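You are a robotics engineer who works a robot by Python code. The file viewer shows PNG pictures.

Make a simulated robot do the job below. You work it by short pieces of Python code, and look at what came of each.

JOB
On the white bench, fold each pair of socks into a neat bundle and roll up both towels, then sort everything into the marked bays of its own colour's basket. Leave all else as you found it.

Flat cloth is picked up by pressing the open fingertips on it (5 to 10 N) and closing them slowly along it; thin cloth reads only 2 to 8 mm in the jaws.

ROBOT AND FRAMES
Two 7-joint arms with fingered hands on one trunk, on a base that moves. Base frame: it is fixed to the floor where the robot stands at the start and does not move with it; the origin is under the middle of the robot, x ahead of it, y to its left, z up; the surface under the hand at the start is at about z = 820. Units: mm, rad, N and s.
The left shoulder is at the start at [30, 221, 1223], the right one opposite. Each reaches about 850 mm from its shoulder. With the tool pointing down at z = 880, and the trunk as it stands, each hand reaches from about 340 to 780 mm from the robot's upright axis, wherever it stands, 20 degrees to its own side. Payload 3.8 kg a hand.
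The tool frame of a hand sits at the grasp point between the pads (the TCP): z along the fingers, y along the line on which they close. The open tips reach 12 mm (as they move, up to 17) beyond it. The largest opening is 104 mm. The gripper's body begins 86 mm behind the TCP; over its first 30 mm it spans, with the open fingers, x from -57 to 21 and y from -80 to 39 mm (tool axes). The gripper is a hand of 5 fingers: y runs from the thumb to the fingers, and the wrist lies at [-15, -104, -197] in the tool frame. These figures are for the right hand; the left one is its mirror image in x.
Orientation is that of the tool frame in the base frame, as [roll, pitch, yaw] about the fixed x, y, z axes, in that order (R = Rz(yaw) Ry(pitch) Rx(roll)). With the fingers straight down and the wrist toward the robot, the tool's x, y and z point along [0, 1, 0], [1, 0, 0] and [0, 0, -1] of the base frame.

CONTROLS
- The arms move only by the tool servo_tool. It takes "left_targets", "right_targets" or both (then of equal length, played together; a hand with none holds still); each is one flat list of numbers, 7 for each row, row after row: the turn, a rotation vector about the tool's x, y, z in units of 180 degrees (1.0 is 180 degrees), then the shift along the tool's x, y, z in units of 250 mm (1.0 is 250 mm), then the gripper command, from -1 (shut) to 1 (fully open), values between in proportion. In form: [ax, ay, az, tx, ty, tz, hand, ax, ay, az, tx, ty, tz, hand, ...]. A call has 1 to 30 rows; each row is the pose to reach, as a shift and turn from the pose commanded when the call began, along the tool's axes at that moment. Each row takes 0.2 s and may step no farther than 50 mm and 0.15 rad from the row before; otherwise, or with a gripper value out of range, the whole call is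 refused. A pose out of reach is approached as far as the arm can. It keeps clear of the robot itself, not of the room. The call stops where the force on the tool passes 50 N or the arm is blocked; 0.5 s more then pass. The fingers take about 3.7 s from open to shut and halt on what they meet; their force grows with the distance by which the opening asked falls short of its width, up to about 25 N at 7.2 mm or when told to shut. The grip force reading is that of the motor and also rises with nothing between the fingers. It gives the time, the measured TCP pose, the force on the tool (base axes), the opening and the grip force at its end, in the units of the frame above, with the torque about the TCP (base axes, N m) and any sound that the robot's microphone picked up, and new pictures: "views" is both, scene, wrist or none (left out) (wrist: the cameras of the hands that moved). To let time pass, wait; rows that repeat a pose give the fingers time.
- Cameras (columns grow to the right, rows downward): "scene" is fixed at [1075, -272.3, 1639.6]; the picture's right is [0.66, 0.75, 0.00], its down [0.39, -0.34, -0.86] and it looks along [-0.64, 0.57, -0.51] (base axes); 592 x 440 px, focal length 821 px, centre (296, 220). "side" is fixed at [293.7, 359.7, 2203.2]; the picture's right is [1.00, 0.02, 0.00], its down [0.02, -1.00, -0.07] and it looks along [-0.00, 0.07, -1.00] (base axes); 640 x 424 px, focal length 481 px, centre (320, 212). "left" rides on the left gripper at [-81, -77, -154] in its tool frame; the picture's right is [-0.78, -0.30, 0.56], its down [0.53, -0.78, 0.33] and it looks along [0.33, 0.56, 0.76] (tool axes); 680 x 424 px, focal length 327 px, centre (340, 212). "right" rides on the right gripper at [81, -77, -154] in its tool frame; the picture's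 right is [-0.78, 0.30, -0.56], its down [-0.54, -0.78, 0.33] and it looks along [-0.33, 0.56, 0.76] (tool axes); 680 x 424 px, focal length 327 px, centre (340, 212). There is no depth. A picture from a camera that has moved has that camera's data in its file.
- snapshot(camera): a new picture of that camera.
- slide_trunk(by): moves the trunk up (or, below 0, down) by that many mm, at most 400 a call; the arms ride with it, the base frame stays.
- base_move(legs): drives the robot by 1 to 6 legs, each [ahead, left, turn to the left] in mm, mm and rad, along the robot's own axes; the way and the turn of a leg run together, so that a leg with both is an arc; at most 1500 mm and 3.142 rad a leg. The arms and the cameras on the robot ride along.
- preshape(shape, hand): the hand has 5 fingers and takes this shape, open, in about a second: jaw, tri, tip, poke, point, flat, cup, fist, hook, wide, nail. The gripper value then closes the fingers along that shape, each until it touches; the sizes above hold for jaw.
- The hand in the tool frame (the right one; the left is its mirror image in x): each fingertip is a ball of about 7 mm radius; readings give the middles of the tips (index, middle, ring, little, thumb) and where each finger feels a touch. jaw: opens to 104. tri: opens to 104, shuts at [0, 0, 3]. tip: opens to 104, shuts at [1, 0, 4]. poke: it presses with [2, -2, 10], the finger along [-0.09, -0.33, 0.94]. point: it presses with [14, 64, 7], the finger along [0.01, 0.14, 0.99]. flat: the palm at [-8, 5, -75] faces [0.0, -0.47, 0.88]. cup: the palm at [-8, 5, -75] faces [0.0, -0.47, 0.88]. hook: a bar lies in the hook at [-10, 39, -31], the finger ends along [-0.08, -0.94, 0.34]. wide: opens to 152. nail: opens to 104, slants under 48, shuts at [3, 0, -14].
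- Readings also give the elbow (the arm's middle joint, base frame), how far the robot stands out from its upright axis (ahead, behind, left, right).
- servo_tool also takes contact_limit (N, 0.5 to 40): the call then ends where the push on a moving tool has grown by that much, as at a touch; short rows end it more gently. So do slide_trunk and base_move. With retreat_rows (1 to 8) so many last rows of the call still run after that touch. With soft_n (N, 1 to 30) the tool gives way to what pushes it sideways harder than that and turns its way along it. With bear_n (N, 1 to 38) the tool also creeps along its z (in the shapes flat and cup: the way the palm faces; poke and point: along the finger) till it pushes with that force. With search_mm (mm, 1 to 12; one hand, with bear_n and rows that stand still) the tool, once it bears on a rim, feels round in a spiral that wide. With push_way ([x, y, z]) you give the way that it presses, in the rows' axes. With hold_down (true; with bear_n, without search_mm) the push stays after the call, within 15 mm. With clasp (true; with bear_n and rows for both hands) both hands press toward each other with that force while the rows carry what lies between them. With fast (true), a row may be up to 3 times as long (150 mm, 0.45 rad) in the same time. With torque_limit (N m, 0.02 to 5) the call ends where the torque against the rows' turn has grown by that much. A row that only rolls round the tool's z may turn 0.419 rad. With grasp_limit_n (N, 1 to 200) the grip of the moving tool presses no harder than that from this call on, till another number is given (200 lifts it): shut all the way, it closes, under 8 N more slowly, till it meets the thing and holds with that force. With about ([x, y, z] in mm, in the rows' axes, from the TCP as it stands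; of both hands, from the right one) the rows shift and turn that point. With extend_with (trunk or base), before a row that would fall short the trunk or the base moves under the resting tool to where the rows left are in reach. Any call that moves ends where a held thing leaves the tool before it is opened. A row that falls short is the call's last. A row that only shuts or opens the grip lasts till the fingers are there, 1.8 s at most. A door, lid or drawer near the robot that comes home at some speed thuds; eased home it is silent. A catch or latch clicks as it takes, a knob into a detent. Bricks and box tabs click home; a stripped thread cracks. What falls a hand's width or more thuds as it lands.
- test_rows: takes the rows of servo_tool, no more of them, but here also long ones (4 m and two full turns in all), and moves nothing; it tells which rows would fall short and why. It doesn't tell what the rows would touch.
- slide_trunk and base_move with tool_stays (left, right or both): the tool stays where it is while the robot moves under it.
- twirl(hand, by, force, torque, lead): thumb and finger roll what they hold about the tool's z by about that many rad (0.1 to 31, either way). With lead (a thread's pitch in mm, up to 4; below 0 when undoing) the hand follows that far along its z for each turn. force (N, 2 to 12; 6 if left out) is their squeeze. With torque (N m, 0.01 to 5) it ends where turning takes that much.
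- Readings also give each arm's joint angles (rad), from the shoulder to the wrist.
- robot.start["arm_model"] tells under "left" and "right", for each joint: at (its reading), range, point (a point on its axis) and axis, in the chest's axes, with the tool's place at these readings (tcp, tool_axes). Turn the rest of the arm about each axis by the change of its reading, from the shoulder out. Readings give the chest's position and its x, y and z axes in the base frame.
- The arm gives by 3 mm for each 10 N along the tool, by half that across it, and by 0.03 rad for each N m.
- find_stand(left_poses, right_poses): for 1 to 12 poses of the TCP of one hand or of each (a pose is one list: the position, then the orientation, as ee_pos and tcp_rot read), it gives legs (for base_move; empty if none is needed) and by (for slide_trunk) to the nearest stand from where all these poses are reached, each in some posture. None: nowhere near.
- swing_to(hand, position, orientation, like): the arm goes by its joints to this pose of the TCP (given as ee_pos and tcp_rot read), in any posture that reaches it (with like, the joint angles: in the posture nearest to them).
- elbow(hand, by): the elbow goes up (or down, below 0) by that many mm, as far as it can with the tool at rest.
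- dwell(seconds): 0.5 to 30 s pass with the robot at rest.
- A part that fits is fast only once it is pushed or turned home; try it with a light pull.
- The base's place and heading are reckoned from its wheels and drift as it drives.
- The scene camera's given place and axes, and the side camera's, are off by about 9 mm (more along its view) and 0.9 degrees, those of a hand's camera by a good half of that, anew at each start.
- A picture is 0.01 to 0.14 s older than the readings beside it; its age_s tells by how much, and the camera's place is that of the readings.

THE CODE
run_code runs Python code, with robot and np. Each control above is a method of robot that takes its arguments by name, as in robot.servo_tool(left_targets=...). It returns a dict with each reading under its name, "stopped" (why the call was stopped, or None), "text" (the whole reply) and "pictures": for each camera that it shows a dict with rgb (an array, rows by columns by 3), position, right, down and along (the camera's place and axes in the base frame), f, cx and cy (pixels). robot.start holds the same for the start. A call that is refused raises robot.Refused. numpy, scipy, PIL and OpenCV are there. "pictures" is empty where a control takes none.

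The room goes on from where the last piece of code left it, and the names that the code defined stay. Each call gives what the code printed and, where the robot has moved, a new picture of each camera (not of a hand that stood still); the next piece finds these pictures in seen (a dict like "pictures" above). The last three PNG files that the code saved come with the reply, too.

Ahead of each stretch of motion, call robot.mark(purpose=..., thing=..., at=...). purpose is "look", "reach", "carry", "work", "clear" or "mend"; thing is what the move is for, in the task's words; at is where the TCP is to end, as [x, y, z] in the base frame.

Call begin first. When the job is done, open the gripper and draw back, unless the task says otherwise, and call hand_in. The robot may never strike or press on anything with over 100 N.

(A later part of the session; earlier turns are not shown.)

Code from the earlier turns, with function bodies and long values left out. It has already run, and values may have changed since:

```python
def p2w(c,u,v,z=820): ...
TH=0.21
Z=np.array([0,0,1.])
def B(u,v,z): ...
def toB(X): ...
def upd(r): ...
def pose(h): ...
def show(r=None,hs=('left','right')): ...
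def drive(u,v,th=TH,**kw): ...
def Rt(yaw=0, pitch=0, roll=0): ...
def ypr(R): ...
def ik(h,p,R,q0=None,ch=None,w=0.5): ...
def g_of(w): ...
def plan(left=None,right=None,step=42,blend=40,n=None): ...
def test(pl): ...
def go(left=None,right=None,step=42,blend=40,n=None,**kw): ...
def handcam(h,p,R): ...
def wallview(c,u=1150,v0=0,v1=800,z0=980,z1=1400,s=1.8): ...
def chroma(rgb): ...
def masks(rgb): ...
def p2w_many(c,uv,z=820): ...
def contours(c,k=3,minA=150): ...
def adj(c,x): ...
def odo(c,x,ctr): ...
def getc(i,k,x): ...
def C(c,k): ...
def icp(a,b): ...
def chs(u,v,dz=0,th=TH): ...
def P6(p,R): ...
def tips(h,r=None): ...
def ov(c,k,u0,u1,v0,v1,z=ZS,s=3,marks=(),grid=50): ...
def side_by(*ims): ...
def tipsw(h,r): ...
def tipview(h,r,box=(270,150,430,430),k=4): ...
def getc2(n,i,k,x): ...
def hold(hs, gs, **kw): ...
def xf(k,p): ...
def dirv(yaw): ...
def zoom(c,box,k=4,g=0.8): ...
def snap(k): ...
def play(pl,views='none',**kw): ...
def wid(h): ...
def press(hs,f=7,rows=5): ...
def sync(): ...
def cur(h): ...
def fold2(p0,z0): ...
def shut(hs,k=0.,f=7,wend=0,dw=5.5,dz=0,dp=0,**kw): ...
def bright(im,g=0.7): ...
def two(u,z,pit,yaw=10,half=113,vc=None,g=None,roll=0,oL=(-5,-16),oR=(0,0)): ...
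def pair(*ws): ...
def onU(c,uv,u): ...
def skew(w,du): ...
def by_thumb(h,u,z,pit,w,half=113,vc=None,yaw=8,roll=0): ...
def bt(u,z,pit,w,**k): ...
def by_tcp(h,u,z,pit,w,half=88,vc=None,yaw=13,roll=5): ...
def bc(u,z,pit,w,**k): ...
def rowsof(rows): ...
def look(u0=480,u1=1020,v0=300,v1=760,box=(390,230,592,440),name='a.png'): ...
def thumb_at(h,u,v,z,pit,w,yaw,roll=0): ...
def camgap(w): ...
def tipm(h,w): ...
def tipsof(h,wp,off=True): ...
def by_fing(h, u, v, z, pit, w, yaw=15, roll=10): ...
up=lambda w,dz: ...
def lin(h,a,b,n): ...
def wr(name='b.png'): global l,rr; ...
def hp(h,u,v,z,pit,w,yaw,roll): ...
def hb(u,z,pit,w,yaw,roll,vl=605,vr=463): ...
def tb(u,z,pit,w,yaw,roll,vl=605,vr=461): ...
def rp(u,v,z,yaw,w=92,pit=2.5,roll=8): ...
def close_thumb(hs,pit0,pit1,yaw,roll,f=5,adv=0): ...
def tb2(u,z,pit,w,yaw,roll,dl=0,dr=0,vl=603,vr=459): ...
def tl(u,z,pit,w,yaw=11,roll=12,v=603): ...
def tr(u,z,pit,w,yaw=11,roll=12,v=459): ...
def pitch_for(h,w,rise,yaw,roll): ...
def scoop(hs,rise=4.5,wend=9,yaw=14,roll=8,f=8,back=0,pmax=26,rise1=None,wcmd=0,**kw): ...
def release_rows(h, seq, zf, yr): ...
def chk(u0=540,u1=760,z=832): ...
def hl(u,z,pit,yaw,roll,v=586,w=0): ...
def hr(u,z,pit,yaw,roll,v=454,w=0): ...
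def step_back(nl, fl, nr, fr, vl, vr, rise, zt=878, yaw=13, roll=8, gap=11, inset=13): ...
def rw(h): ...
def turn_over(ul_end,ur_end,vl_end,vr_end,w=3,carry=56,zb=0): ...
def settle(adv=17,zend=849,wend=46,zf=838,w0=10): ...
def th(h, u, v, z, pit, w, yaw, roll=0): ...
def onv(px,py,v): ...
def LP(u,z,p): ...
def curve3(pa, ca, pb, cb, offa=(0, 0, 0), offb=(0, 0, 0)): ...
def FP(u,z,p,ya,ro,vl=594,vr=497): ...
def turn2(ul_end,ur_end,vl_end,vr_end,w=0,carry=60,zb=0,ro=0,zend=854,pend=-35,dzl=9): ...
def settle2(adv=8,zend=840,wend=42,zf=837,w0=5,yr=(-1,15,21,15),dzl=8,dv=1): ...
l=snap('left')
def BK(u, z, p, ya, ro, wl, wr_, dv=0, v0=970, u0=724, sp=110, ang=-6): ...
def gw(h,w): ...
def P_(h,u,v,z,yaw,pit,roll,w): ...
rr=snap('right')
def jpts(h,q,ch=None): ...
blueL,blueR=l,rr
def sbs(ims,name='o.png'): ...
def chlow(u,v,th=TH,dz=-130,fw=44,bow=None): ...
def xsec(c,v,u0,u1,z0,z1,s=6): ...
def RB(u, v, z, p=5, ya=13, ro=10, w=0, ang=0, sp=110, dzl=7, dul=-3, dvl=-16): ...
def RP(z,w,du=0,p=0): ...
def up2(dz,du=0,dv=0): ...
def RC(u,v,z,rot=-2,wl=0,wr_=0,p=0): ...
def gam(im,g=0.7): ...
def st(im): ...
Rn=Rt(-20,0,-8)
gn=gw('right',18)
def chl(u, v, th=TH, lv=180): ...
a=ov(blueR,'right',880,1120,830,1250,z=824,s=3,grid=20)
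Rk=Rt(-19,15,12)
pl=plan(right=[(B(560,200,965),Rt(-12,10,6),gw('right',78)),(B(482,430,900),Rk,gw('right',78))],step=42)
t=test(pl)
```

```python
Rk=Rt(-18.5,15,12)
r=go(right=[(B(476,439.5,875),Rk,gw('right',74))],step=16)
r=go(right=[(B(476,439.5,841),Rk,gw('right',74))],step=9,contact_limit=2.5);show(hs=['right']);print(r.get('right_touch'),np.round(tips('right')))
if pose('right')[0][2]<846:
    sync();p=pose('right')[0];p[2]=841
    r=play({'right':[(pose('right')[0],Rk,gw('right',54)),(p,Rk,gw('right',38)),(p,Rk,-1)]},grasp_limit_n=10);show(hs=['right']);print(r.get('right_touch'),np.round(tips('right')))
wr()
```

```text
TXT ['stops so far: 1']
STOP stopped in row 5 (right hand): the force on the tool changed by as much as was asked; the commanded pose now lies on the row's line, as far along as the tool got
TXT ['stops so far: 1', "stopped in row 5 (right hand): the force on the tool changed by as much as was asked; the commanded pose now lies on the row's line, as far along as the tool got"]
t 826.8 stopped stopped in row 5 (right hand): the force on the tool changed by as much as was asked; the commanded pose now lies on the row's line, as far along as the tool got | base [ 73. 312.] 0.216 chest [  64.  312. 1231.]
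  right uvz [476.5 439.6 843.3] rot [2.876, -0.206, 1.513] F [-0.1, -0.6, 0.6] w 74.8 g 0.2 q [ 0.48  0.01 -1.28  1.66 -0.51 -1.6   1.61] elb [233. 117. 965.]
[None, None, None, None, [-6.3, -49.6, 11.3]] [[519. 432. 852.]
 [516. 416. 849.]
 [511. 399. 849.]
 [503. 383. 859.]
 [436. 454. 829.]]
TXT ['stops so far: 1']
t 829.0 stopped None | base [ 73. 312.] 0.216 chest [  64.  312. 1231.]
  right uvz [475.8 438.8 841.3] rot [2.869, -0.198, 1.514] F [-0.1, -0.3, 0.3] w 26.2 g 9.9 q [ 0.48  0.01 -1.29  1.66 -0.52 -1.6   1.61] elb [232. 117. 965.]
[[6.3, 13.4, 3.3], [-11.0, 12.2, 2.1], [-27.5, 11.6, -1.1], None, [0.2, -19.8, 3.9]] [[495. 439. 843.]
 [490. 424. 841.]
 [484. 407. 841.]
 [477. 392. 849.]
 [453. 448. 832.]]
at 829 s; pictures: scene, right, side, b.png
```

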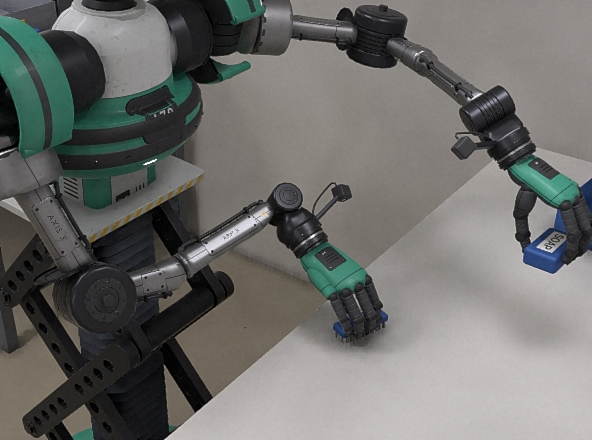

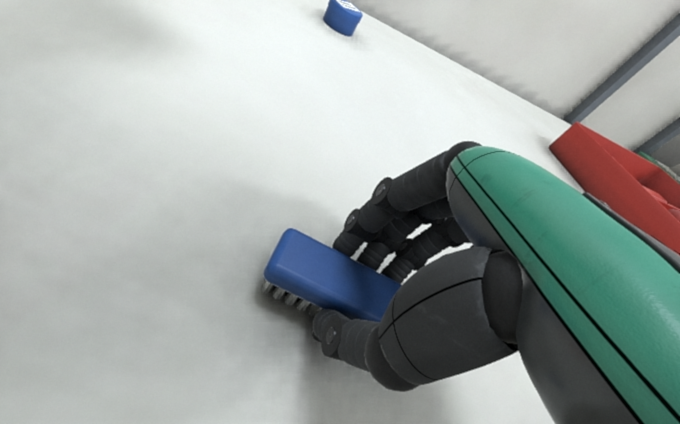

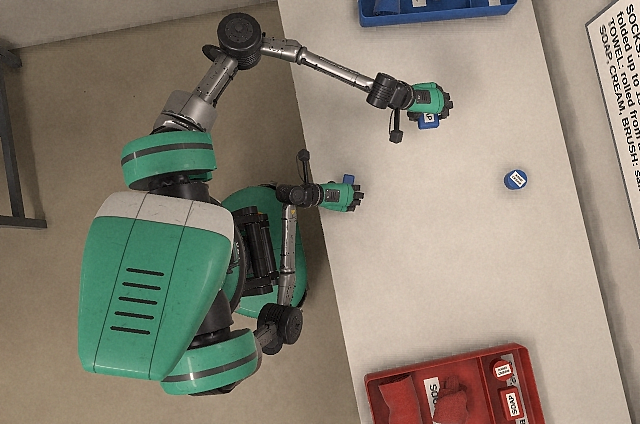

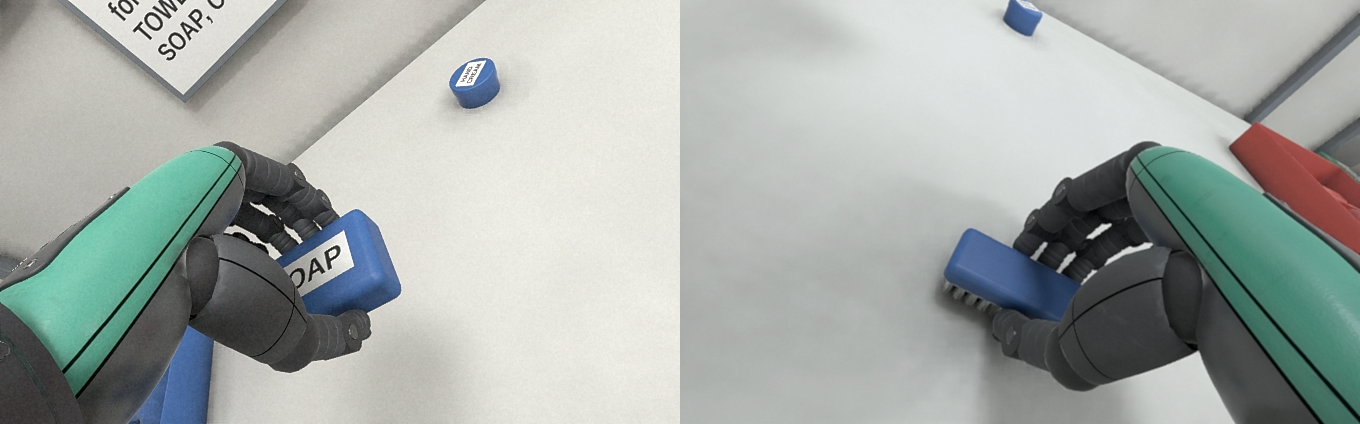

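```python
robot.mark(purpose='carry',thing='blue soap and blue brush',at=B(1008,1112,848).tolist())
sync()
Rl=Rt(-6,11,-4);Rr_=Rt(-6,15,12)
pl=plan(left=[(B(790,430,1000),Rl,-1)],right=[(B(478,437,905),Rk,-1),(B(600,300,985),Rt(-12,15,12),-1),(B(770,190,1000),Rr_,-1)],step=36,blend=25)
print([camgap((a,b)).tolist() for a,b in zip(pl['left'],pl['right'])])
t=test(pl)
if 'every row' in t['text']:
    r=play(pl);show()
    ev=toB(r['left_elbow'])[1]-312;print('left elbow out',ev)
    if ev<375 and rw('right')>20 and rw('left')>40:
        r=drive(180,975);sync();show()
wr()
```

```text
[[211.0, -38.0, 134.0], [215.0, -43.0, 100.0], [207.0, -33.0, 79.0], [194.0, -16.0, 65.0], [181.0, 2.0, 51.0], [167.0, 20.0, 37.0], [154.0, 37.0, 23.0], [138.0, 53.0, 13.0], [117.0, 66.0, 10.0], [95.0, 79.0, 7.0], [73.0, 91.0, 5.0], [51.0, 104.0, 3.0], [29.0, 116.0, 1.0], [19.0, 122.0, -0.0]]
TEST 14 rows: every row is in reach
left fingertips at the last pose, as now bent (base frame): [[714.0, 582.0, 1002.0], [713.0, 598.0, 1001.0], [712.0, 616.0, 1004.0], [708.0, 631.0, 1015.0], [652.0, 582.0, 991.0]]
right fingertips at the last pose, as now bent (base frame): [[731.0, 354.0, 1001.0], [733.0, 337.0, 999.0], [734.0, 321.0, 998.0], [735.0, 303.0, 1007.0], [690.0, 344.0, 990.0]]
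TXT ['stops so far: 1']
t 832.3 stopped None | base [ 73. 312.] 0.216 chest [  64.  312. 1231.]
  left uvz [ 790.2  430.  1000. ] rot [2.948, 0.067, 1.661] F [-0.5, -0.1, -1.1] w 46.7 g 11.8 q [ 1.4   0.46 -1.34  1.11  0.89 -0.85  0.69] elb [ 368.  639. 1172.]
  right uvz [770.2 189.3 999.4] rot [2.876, -0.204, 1.729] F [-0.2, -0.2, -0.4] w 24.2 g 10.1 q [ 0.93  0.39 -0.66  1.38  0.37 -1.07  0.74] elb [3.350e+02 1.000e+00 1.068e+03]
left elbow out 327.1386557898304
t 836.2 stopped None | base [175. 977.] 0.219 chest [ 166.  976. 1231.]
  left uvz [ 893.2 1089.5 1000.4] rot [2.946, 0.065, 1.652] F [-0.7, -0.2, -1.2] w 46.7 g 11.7 q [ 1.4   0.45 -1.34  1.11  0.89 -0.85  0.69] elb [ 473. 1303. 1172.]
  right uvz [870.8 848.6 999.4] rot [2.876, -0.202, 1.72] F [-0.2, -0.3, -0.2] w 23.7 g 10.0 q [ 0.93  0.39 -0.66  1.38  0.36 -1.07  0.74] elb [ 434.  665. 1068.]
at 836 s; pictures: scene, right, left, side, b.png
```

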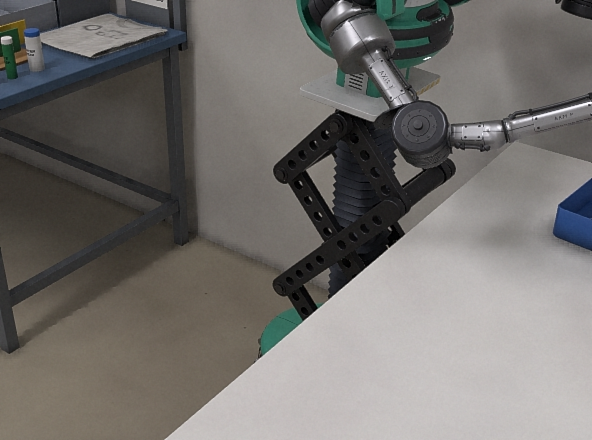

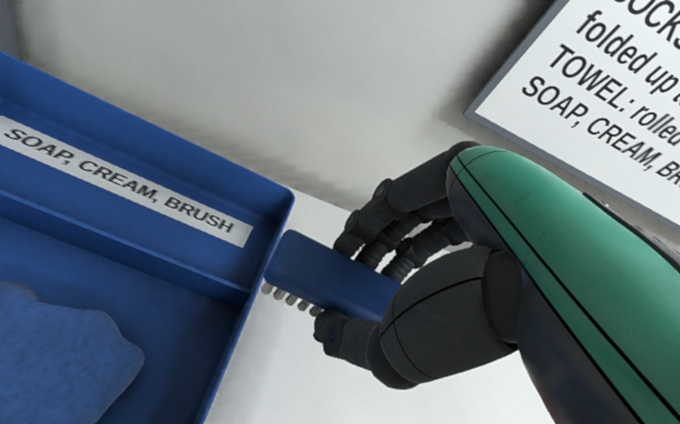

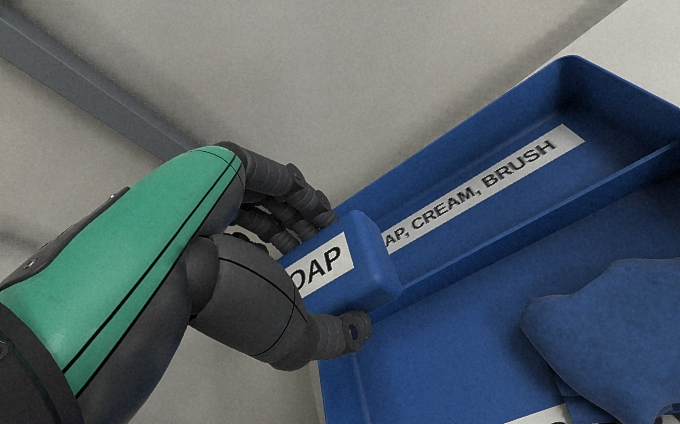

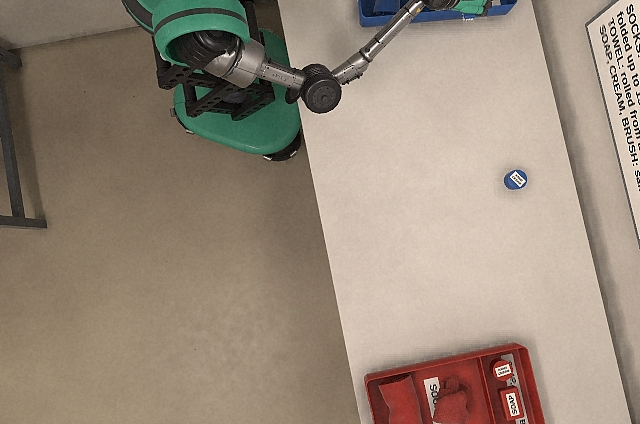

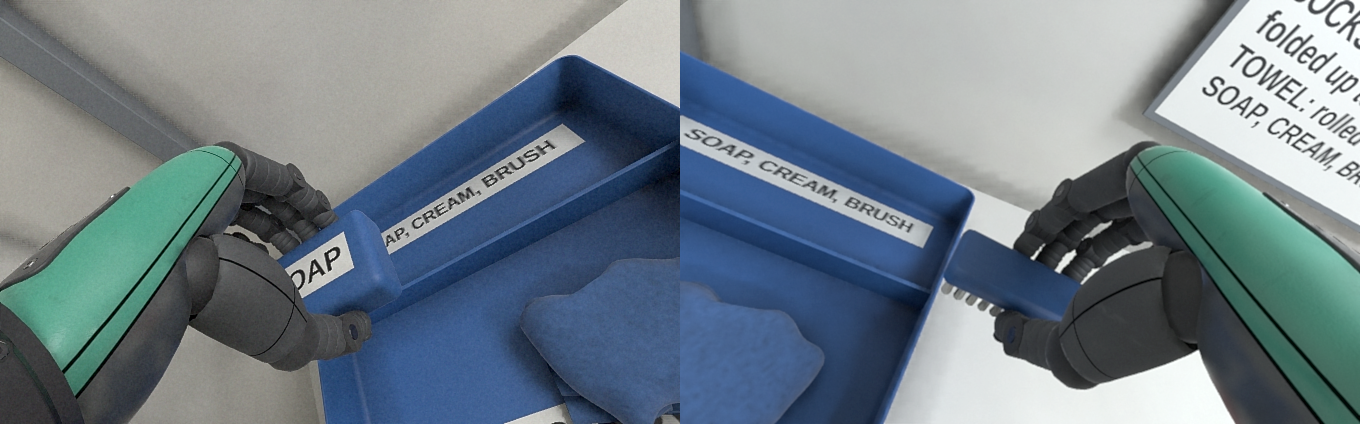

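```python
sbs([gam(ov(l,'left',880,1100,820,1220,z=830,s=2,grid=20)),gam(ov(rr,'right',880,1100,820,1220,z=824,s=2,grid=20))])
sbs([gam(ov(l,'left',880,1100,820,1220,z=901,s=2,grid=20)),gam(ov(rr,'right',880,1100,820,1220,z=895,s=2,grid=20))],'o2.png')
```

```text
at 836 s; pictures: o.png, o2.png
```

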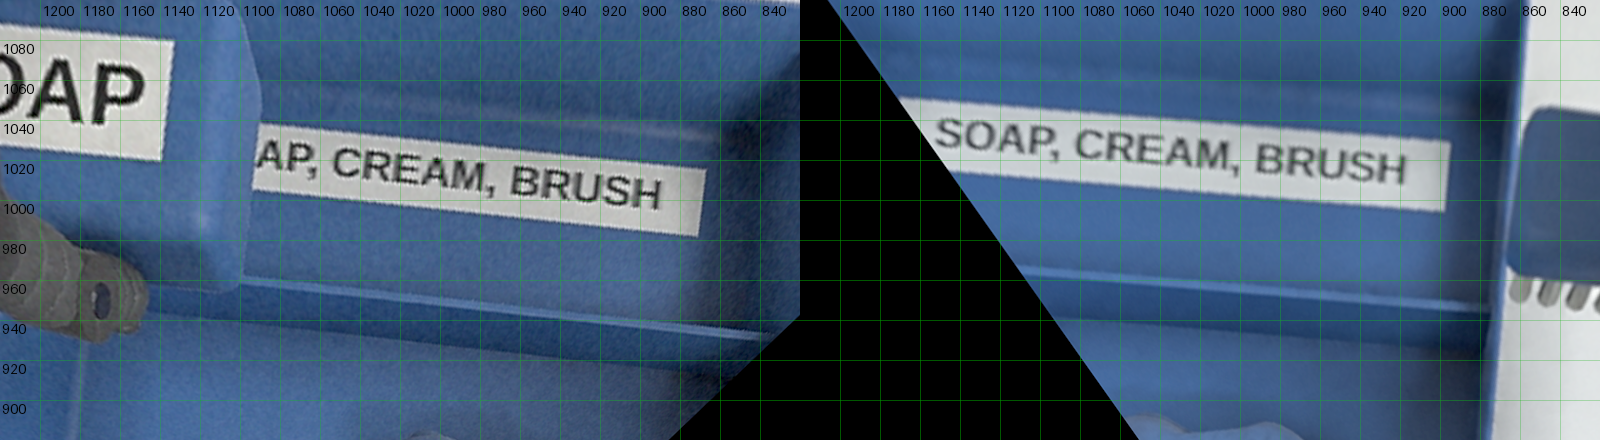

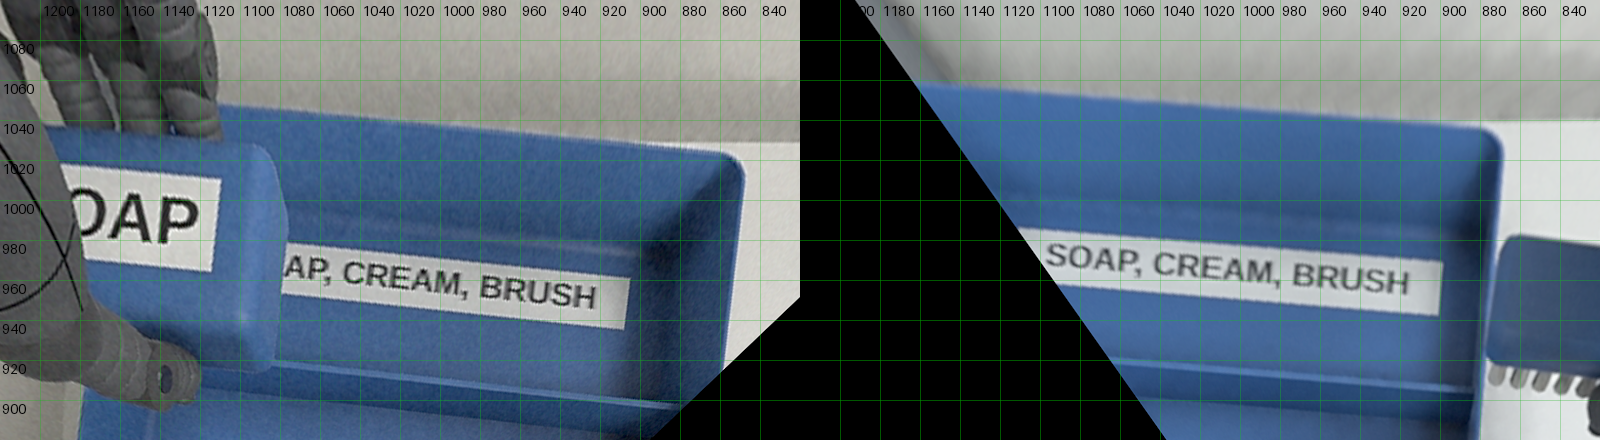

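```python
r=upd(robot.slide_trunk(by=-180,tool_stays='both'));sync();show()
Rl=Rt(-6,11,-4);Rr_=Rt(-4.5,15,12)
Lw=[(B(1001,1103,955),Rl,-1),(B(1001,1103,846),Rl,-1)];Rw=[(B(999,945,950),Rr_,-1),(B(999,945,842),Rr_,-1)]
pl=plan(left=Lw,right=Rw,step=30)
print([camgap((a,b)).tolist() for a,b in zip(pl['left'],pl['right'])])
t=test(pl)
for h in('left','right'):
    q=None
    for p,R,g in pl[h]:
        q,e=ik(h,p,R,q0=q);print(np.round(jpts(h,q)[3]),round(q[3],2),round(e,1),end=' | ')
    print()
wr()
```

```text
t 839.6 stopped None | base [175. 977.] 0.219 chest [ 231.  978. 1041.]
  left uvz [ 893.1 1090.5 1001.2] rot [2.944, 0.067, 1.648] F [-0.6, 0.1, -1.1] w 46.5 g 12.1 q [ 1.86  0.56 -1.14  1.4   1.02 -1.28  0.68] elb [ 529. 1333. 1042.]
  right uvz [ 870.9  849.8 1000.5] rot [2.874, -0.202, 1.717] F [0.0, -0.3, -0.7] w 24.2 g 10.1 q [ 1.4   0.39 -0.52  1.64  0.48 -1.58  0.71] elb [530. 662. 930.]
[[19.0, 116.0, -0.0], [20.0, 103.0, -1.0], [20.0, 90.0, -1.0], [20.0, 77.0, -2.0], [16.0, 64.0, -5.0], [11.0, 53.0, -9.0], [6.0, 46.0, -10.0], [3.0, 43.0, -8.0], [3.0, 43.0, -3.0], [3.0, 43.0, 2.0], [3.0, 43.0, 4.0]]
TEST 11 rows: every row is in reach
left fingertips at the last pose, as now bent (base frame): [[779.0, 1285.0, 847.0], [778.0, 1301.0, 846.0], [777.0, 1319.0, 848.0], [773.0, 1333.0, 860.0], [717.0, 1284.0, 836.0]]
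right fingertips at the last pose, as now bent (base frame): [[797.0, 1142.0, 843.0], [800.0, 1125.0, 840.0], [801.0, 1109.0, 840.0], [802.0, 1092.0, 849.0], [756.0, 1131.0, 832.0]]
[ 532. 1327. 1041.] 1.34 0.0 | [ 538. 1314. 1040.] 1.23 0.0 | [ 543. 1299. 1040.] 1.11 0.0 | [ 549. 1282. 1041.] 0.97 0.0 | [ 554. 1265. 1041.] 0.84 0.0 | [ 556. 1253. 1038.] 0.75 0.0 | [ 557. 1247. 1031.] 0.71 0.0 | [ 557. 1249. 1021.] 0.72 0.0 | [ 556. 1252. 1010.] 0.74 0.0 | [ 555. 1253.  999.] 0.74 0.0 | [ 554. 1253.  995.] 0.74 0.0 | 
[533. 670. 933.] 1.59 0.0 | [540. 685. 938.] 1.48 0.0 | [546. 702. 945.] 1.36 0.0 | [551. 719. 954.] 1.23 0.0 | [556. 739. 967.] 1.08 0.0 | [559. 756. 977.] 0.93 0.0 | [559. 768. 979.] 0.84 0.0 | [558. 771. 972.] 0.8 0.0 | [555. 769. 958.] 0.81 0.0 | [551. 768. 945.] 0.81 0.0 | [550. 768. 940.] 0.81 0.0 |
at 840 s; pictures: scene, side, b.png
```

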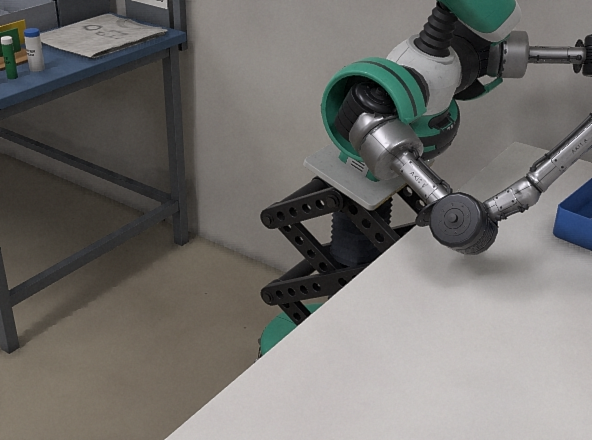

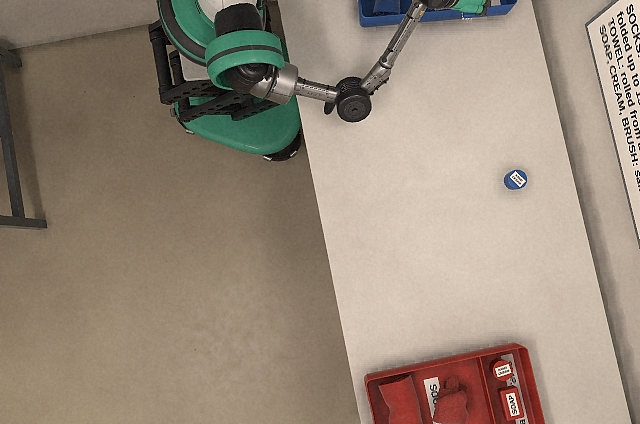

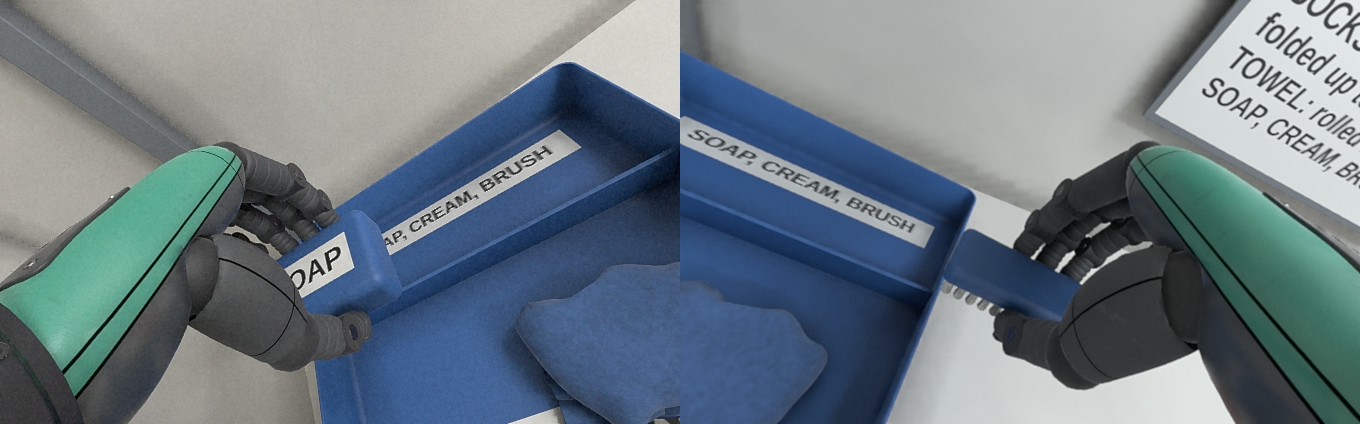

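```python
r=go(left=[(B(1001,1103,960),Rl,-1),(B(1001,1103,925),Rl,-1)],right=[(B(999,945,955),Rr_,-1),(B(999,945,920),Rr_,-1)],step=28,blend=20);show()
wr();TL,TR=tips('left'),tips('right');print(np.round(TL),np.round(TR))
sbs([gam(ov(l,'left',880,1100,820,1220,z=830,s=2,grid=20,marks=[t[:2] for t in TL])),gam(ov(rr,'right',880,1100,820,1220,z=824,s=2,grid=20,marks=[t[:2] for t in TR]))])
```

```text
TXT ['stops so far: 1']
t 842.1 stopped None | base [175. 977.] 0.219 chest [ 231.  978. 1041.]
  left uvz [1001.8 1104.1  923.7] rot [2.951, 0.065, 1.666] F [-0.5, 0.0, -0.9] w 46.2 g 11.8 q [ 1.82  0.24 -1.13  0.69  1.01 -0.99  0.34] elb [ 557. 1243. 1030.]
  right uvz [998.8 945.6 918.8] rot [2.872, -0.2, 1.76] F [0.0, -0.1, -0.5] w 23.9 g 9.7 q [ 1.6   0.01 -0.65  0.8   0.36 -1.07  0.62] elb [557. 773. 975.]
[[1031. 1094.  926.]
 [1033. 1111.  925.]
 [1036. 1129.  927.]
 [1035. 1144.  938.]
 [ 970. 1107.  915.]] [[1018.  951.  921.]
 [1017.  933.  917.]
 [1014.  918.  918.]
 [1012.  902.  927.]
 [ 974.  949.  909.]]
at 842 s; pictures: scene, right, left, side, b.png, o.png
```

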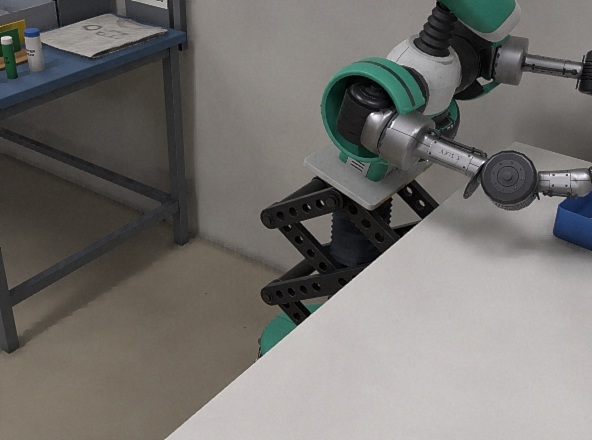

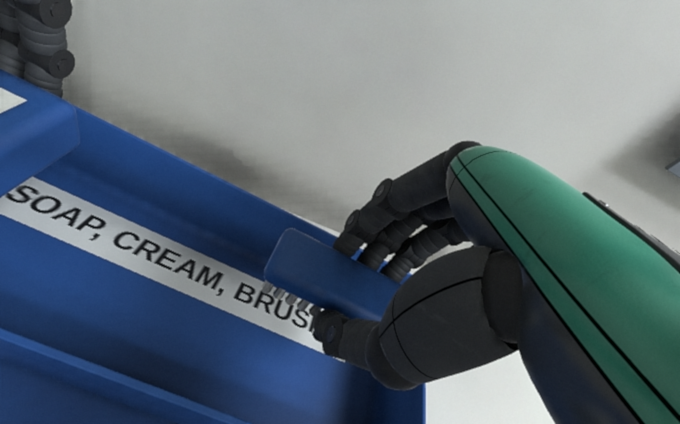

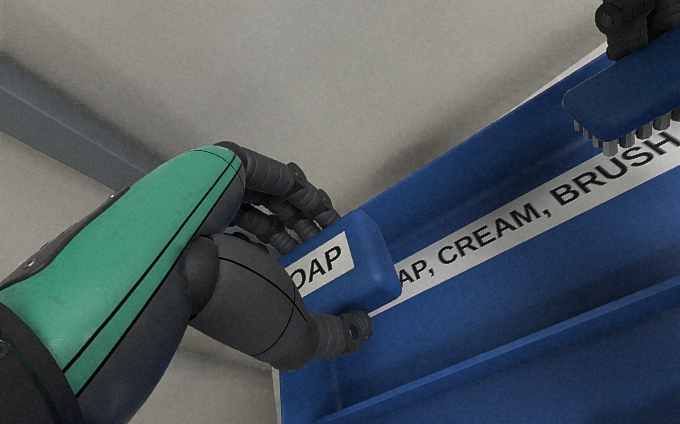

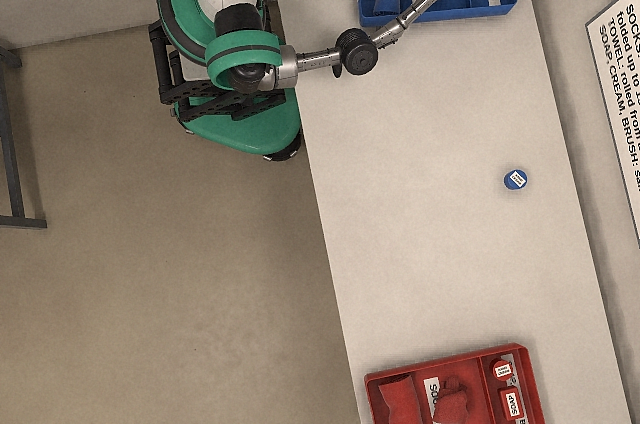

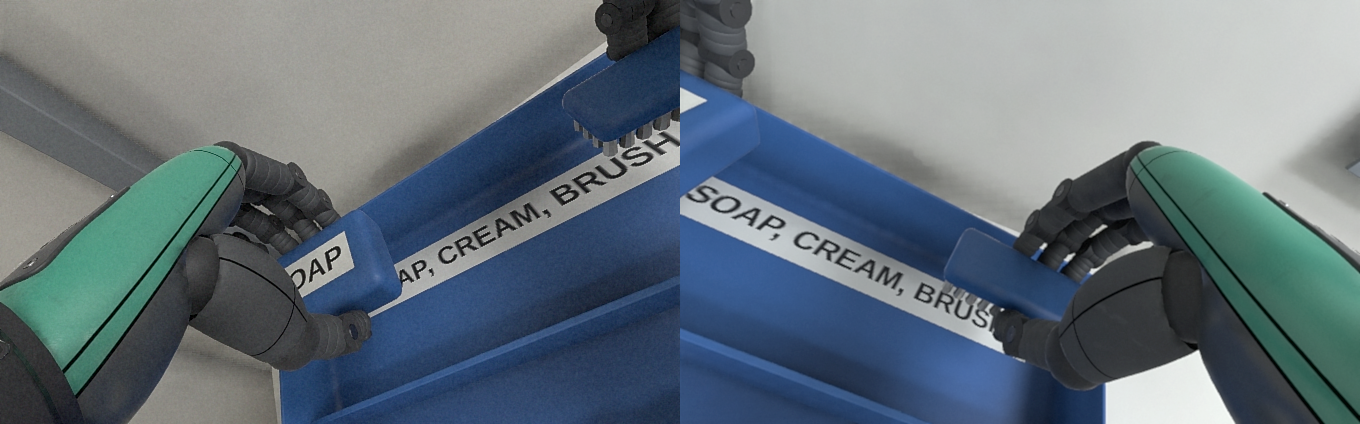

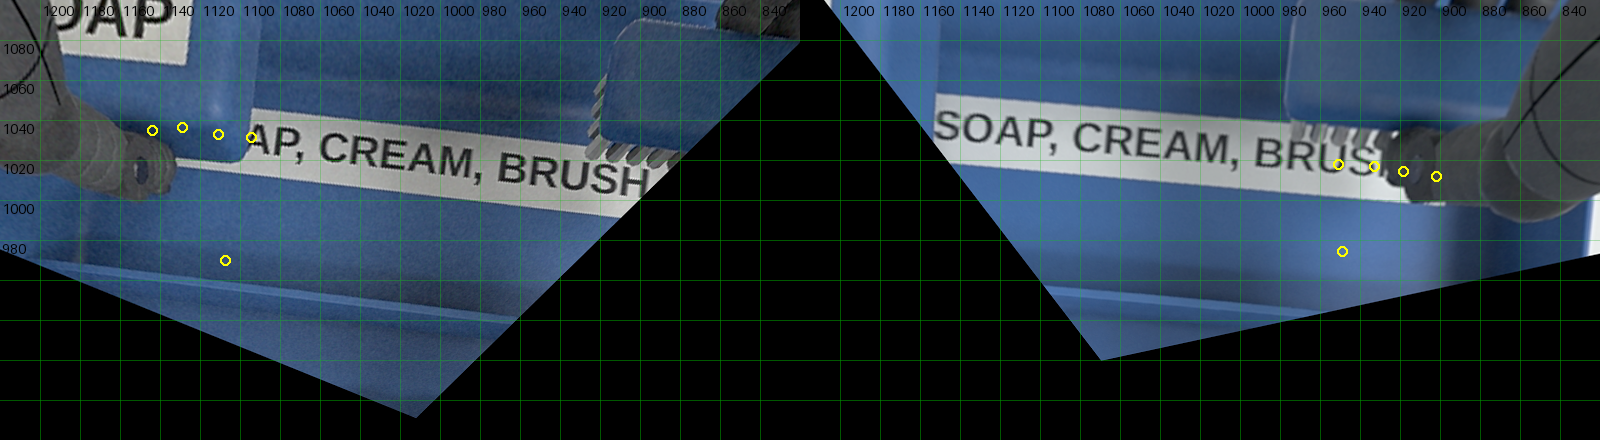

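```python
r=go(left=[(B(1007,1107,895),Rl,-1)],right=[(B(1001,945,890),Rr_,-1)],step=15)
r=go(left=[(B(1007,1107,857),Rl,-1)],right=[(B(1001,945,852),Rr_,-1)],step=10,contact_limit=3);show()
for h in('left','right'):print(h,r.get(h+'_touch'))
if not r['stopped']:
    r=go(left=[(B(1007,1107,838),Rl,-1)],step=4,contact_limit=2.2)
    r=go(right=[(B(1001,945,834),Rr_,-1)],step=4,contact_limit=2.2);show()
    for h in('left','right'):print(h,r.get(h+'_touch'),r[h+'_wrist_torque'])
wr()
```

```text
TXT ['stops so far: 1']
TXT ['stops so far: 1']
t 845.2 stopped None | base [175. 977.] 0.219 chest [ 231.  978. 1041.]
  left uvz [1007.2 1105.9  856.4] rot [2.955, 0.07, 1.659] F [-0.5, 0.1, -0.9] w 46.9 g 12.0 q [ 1.71  0.23 -1.13  0.66  0.98 -0.88  0.32] elb [ 557. 1240. 1000.]
  right uvz [1001.6  945.5  851.5] rot [2.874, -0.201, 1.762] F [-0.2, -0.2, -0.5] w 24.2 g 9.7 q [ 1.49  0.01 -0.66  0.79  0.32 -0.96  0.64] elb [550. 773. 945.]
left [[-5.7, 25.0, 2.6], [11.6, 25.1, 2.1], [27.3, 25.7, 0.4], None, [0.1, -26.9, 3.2]]
right [[5.8, 12.8, 3.6], [-10.2, 12.4, 3.1], [-27.5, 11.9, -1.0], [-42.0, 12.7, -10.1], [-0.3, -19.8, 3.9]]
STOP stopped in row 6 (left hand): the force on the tool changed by as much as was asked; the commanded pose now lies on the row's line, as far along as the tool got
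TXT ['stops so far: 1', "stopped in row 6 (left hand): the force on the tool changed by as much as was asked; the commanded pose now lies on the row's line, as far along as the tool got"]
STOP stopped in row 5 (right hand): the force on the tool changed by as much as was asked; the commanded pose now lies on the row's line, as far along as the tool got
TXT ['stops so far: 1', "stopped in row 5 (right hand): the force on the tool changed by as much as was asked; the commanded pose now lies on the row's line, as far along as the tool got"]
t 848.6 stopped stopped in row 5 (right hand): the force on the tool changed by as much as was asked; the commanded pose now lies on the row's line, as far along as the tool got | base [175. 977.] 0.219 chest [ 231.  978. 1040.]
  left uvz [1006.3 1107.1  842.3] rot [2.951, 0.065, 1.659] F [-0.5, 0.1, -0.4] w 47.4 g 12.0 q [ 1.7   0.25 -1.18  0.68  1.   -0.84  0.35] elb [ 555. 1245.  995.]
  right uvz [1001.1  945.3  842.6] rot [2.874, -0.199, 1.761] F [0.1, 0.1, -0.2] w 25.1 g 10.1 q [ 1.48  0.01 -0.66  0.78  0.31 -0.95  0.65] elb [549. 773. 941.]
left [[-5.5, 25.8, 2.9], [11.7, 25.1, 2.9], [27.3, 25.1, -0.8], None, [-1.0, -27.0, 4.1]] [-0.04, -0.04, 0.0]
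right [[6.0, 14.4, 4.1], [-10.4, 13.1, 3.2], [-27.4, 12.2, -1.0], [-42.0, 12.9, -11.5], [-0.1, -19.8, 3.6]] [0.02, -0.07, -0.01]
at 849 s; pictures: scene, right, left, side, b.png
```

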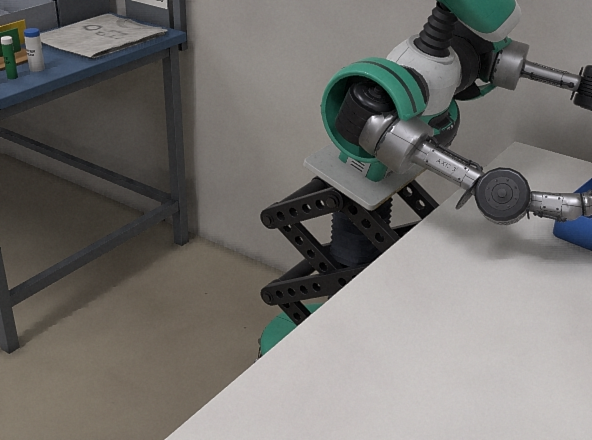

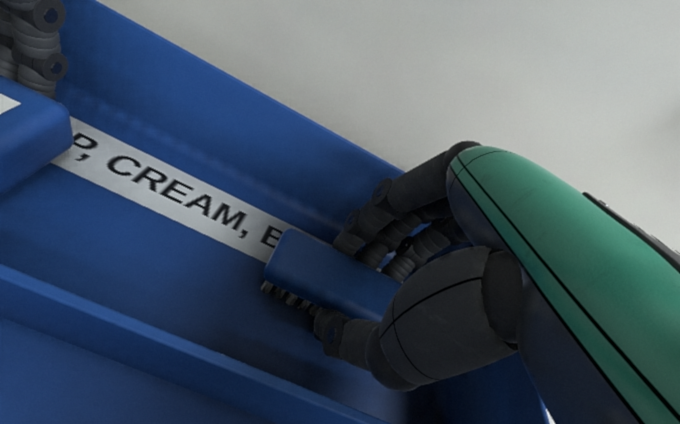

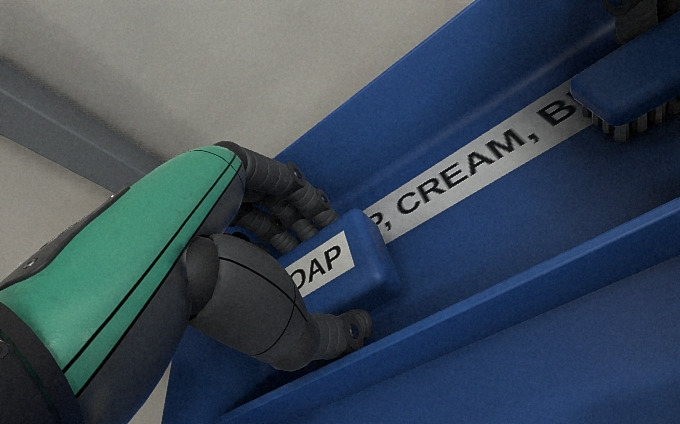

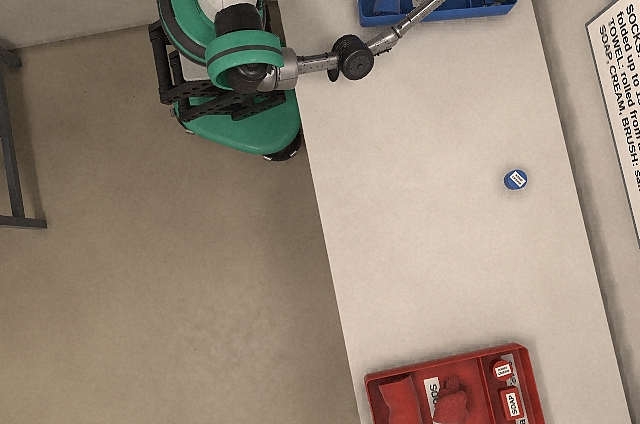

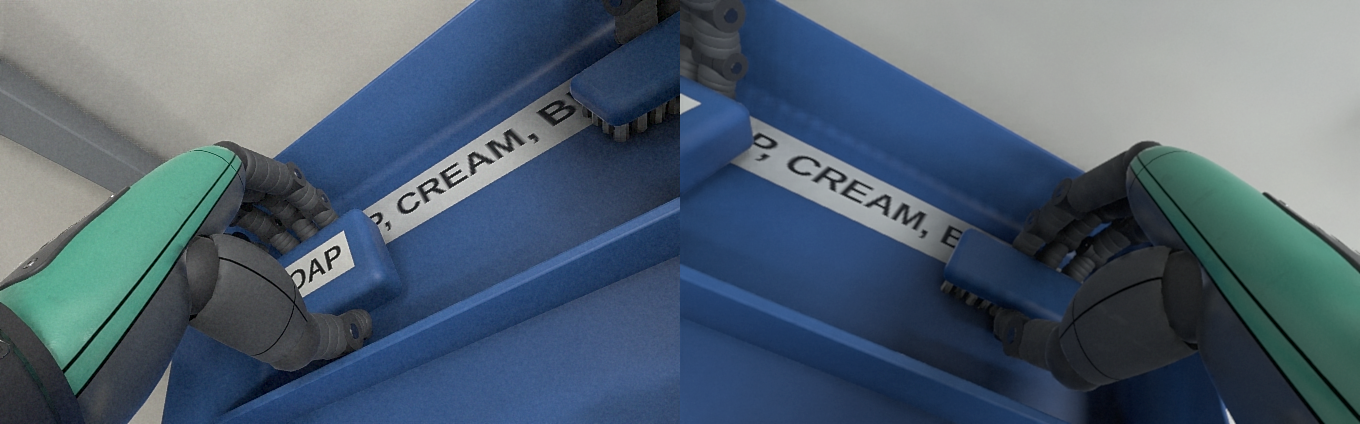

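```python
robot.mark(purpose='clear',thing='blue soap and blue brush',at=B(930,1080,1000).tolist())
sync()
r=hold(['left','right'],{'left':[gw('left',60)],'right':[gw('right',47)]});show()
for h in('left','right'):print(h,r.get(h+'_touch'))
pL,RL=pose('left');pR,RR_=pose('right')
r=go(left=[(pL+Z*75,RL,gw('left',60)),(B(935,1090,1005),Rl,gw('left',80))],right=[(pR+Z*75,RR_,gw('right',47)),(B(950,880,985),Rt(-8,13,10),gw('right',80))],step=24,blend=20);show()
wr()
sbs([gam(ov(l,'left',880,1100,820,1220,z=830,s=2,grid=20)),gam(ov(rr,'right',880,1100,820,1220,z=824,s=2,grid=20))])
cs=C(snap('scene'),'scene');print([np.round(toB(p2w(cs,372,208,z))) for z in (740,770,800)])
for bu,bv,dth in [(178,950,12),(180,930,14),(182,900,16)]:
    ch=chs(bu,bv,0,TH+np.radians(dth));print(bu,bv,dth)
    for tg,R in [(B(955,372,842),Rt(-35,12,6)),(B(950,380,900),Rt(-35,12,6)),(B(1006,1052,842),Rt(-2,12,6)),(B(1006,1052,920),Rt(-2,12,6)),(B(955,372,842),Rt(-35,12,0)),(B(1006,1052,842),Rt(-2,12,10)),(B(955,372,842),Rt(-45,12,10))]:
        q,e=ik('right',tg,R,ch=ch,q0=[1.4,0.2,-0.7,0.9,0.4,-1.0,0.6]);print('  ',np.round(toB(tg)),ypr(R),np.round(q,2).tolist(),round(e,1),np.round(jpts('right',q,ch)[3]).tolist())
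```

```text
TXT ['stops so far: 1']
t 850.0 stopped None | base [175. 977.] 0.219 chest [ 231.  978. 1040.]
  left uvz [1006.7 1107.   842.4] rot [2.951, 0.065, 1.659] F [1.1, 0.2, 0.9] w 59.6 g 0.0 q [ 1.7   0.24 -1.18  0.67  1.01 -0.84  0.35] elb [ 555. 1245.  995.]
  right uvz [1001.3  945.2  842.3] rot [2.874, -0.201, 1.762] F [-0.1, 0.1, -0.3] w 47.1 g 0.1 q [ 1.48  0.01 -0.66  0.78  0.31 -0.94  0.65] elb [549. 773. 941.]
left [None, None, None, None, [0.6, -53.8, -26.2]]
right None
TXT ['stops so far: 1']
t 852.6 stopped None | base [175. 977.] 0.219 chest [ 231.  978. 1040.]
  left uvz [ 934.5 1090.8 1004.5] rot [2.949, 0.067, 1.664] F [-0.5, 0.0, 0.1] w 78.2 g 0.0 q [ 1.89  0.43 -1.13  1.14  1.01 -1.24  0.57] elb [ 544. 1298. 1049.]
  right uvz [948.9 879.9 985.2] rot [2.908, -0.168, 1.679] F [0.3, -0.2, -0.6] w 81.2 g 0.1 q [ 1.56  0.17 -0.56  1.18  0.36 -1.42  0.63] elb [555. 724. 966.]
[array([207., 904., 740.]), array([233., 858., 770.]), array([259., 812., 800.])]
178 950 12
   [955. 372. 842.] [-35.  12.   6.] [1.27, 0.91, -0.12, 0.73, 0.49, -0.97, 0.27] 0.0 [525.0, 563.0, 951.0]
   [950. 380. 900.] [-35.  12.   6.] [1.37, 1.01, -0.31, 0.81, 0.6, -1.08, 0.34] 0.0 [519.0, 548.0, 975.0]
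   [1006. 1052.  842.] [-2. 12.  6.] [1.6, -0.02, -0.8, 0.6, 0.27, -1.03, 0.81] 0.0 [590.0, 839.0, 974.0]
   [1006. 1052.  920.] [-2. 12.  6.] [1.74, -0.05, -0.74, 0.56, 0.3, -1.13, 0.74] 0.0 [593.0, 847.0, 1015.0]
   [955. 372. 842.] [-35.  12.   0.] [1.34, 0.96, -0.38, 0.72, 0.53, -0.97, 0.37] 0.0 [525.0, 558.0, 964.0]
   [1006. 1052.  842.] [-2. 12. 10.] [1.57, 0.02, -0.79, 0.68, 0.32, -1.02, 0.82] 0.0 [592.0, 825.0, 964.0]
   [955. 372. 842.] [-45.  12.  10.] [1.25, 0.98, -0.31, 0.79, 0.52, -0.97, 0.59] 0.0 [516.0, 552.0, 954.0]
180 930 14
   [955. 372. 842.] [-35.  12.   6.] [1.12, 1.03, -0.18, 0.89, 0.6, -1.0, 0.41] 0.0 [513.0, 530.0, 944.0]
   [950. 380. 900.] [-35.  12.   6.] [1.21, 1.06, -0.2, 0.96, 0.6, -1.13, 0.41] 0.0 [515.0, 525.0, 962.0]
   [1006. 1052.  842.] [-2. 12.  6.] [1.59, -0.02, -0.77, 0.62, 0.23, -1.06, 0.83] 0.0 [596.0, 831.0, 971.0]
   [1006. 1052.  920.] [-2. 12.  6.] [1.74, -0.04, -0.75, 0.57, 0.29, -1.15, 0.77] 0.0 [599.0, 838.0, 1013.0]
   [955. 372. 842.] [-35.  12.   0.] [1.18, 1.03, -0.31, 0.89, 0.54, -1.03, 0.46] 0.0 [518.0, 532.0, 952.0]
   [1006. 1052.  842.] [-2. 12. 10.] [1.55, 0.03, -0.76, 0.7, 0.27, -1.04, 0.85] 0.0 [598.0, 817.0, 960.0]
   [955. 372. 842.] [-45.  12.  10.] [1.07, 0.93, -0.0, 0.94, 0.37, -1.06, 0.57] 0.0 [519.0, 544.0, 926.0]
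182 900 16
   [955. 372. 842.] [-35.  12.   6.] [0.93, 0.98, 0.08, 1.06, 0.48, -1.1, 0.44] 0.0 [514.0, 511.0, 917.0]
   [950. 380. 900.] [-35.  12.   6.] [1.04, 0.97, 0.11, 1.12, 0.43, -1.24, 0.39] 0.0 [526.0, 515.0, 930.0]
   [1006. 1052.  842.] [-2. 12.  6.] [1.62, -0.05, -0.79, 0.54, 0.22, -1.04, 0.87] 0.0 [599.0, 826.0, 980.0]
   [1006. 1052.  920.] [-2. 12.  6.] [1.77, -0.08, -0.76, 0.49, 0.28, -1.13, 0.8] 0.0 [601.0, 833.0, 1023.0]
   [955. 372. 842.] [-35.  12.   0.] [1.0, 1.06, -0.15, 1.05, 0.49, -1.11, 0.53] 0.0 [515.0, 503.0, 935.0]
   [1006. 1052.  842.] [-2. 12. 10.] [1.57, -0.0, -0.75, 0.65, 0.24, -1.04, 0.88] 0.0 [602.0, 811.0, 966.0]
   [955. 372. 842.] [-45.  12.  10.] [0.92, 0.95, 0.09, 1.1, 0.36, -1.14, 0.65] 0.0 [515.0, 515.0, 911.0]
at 853 s; pictures: scene, right, left, side, b.png, o.png
```

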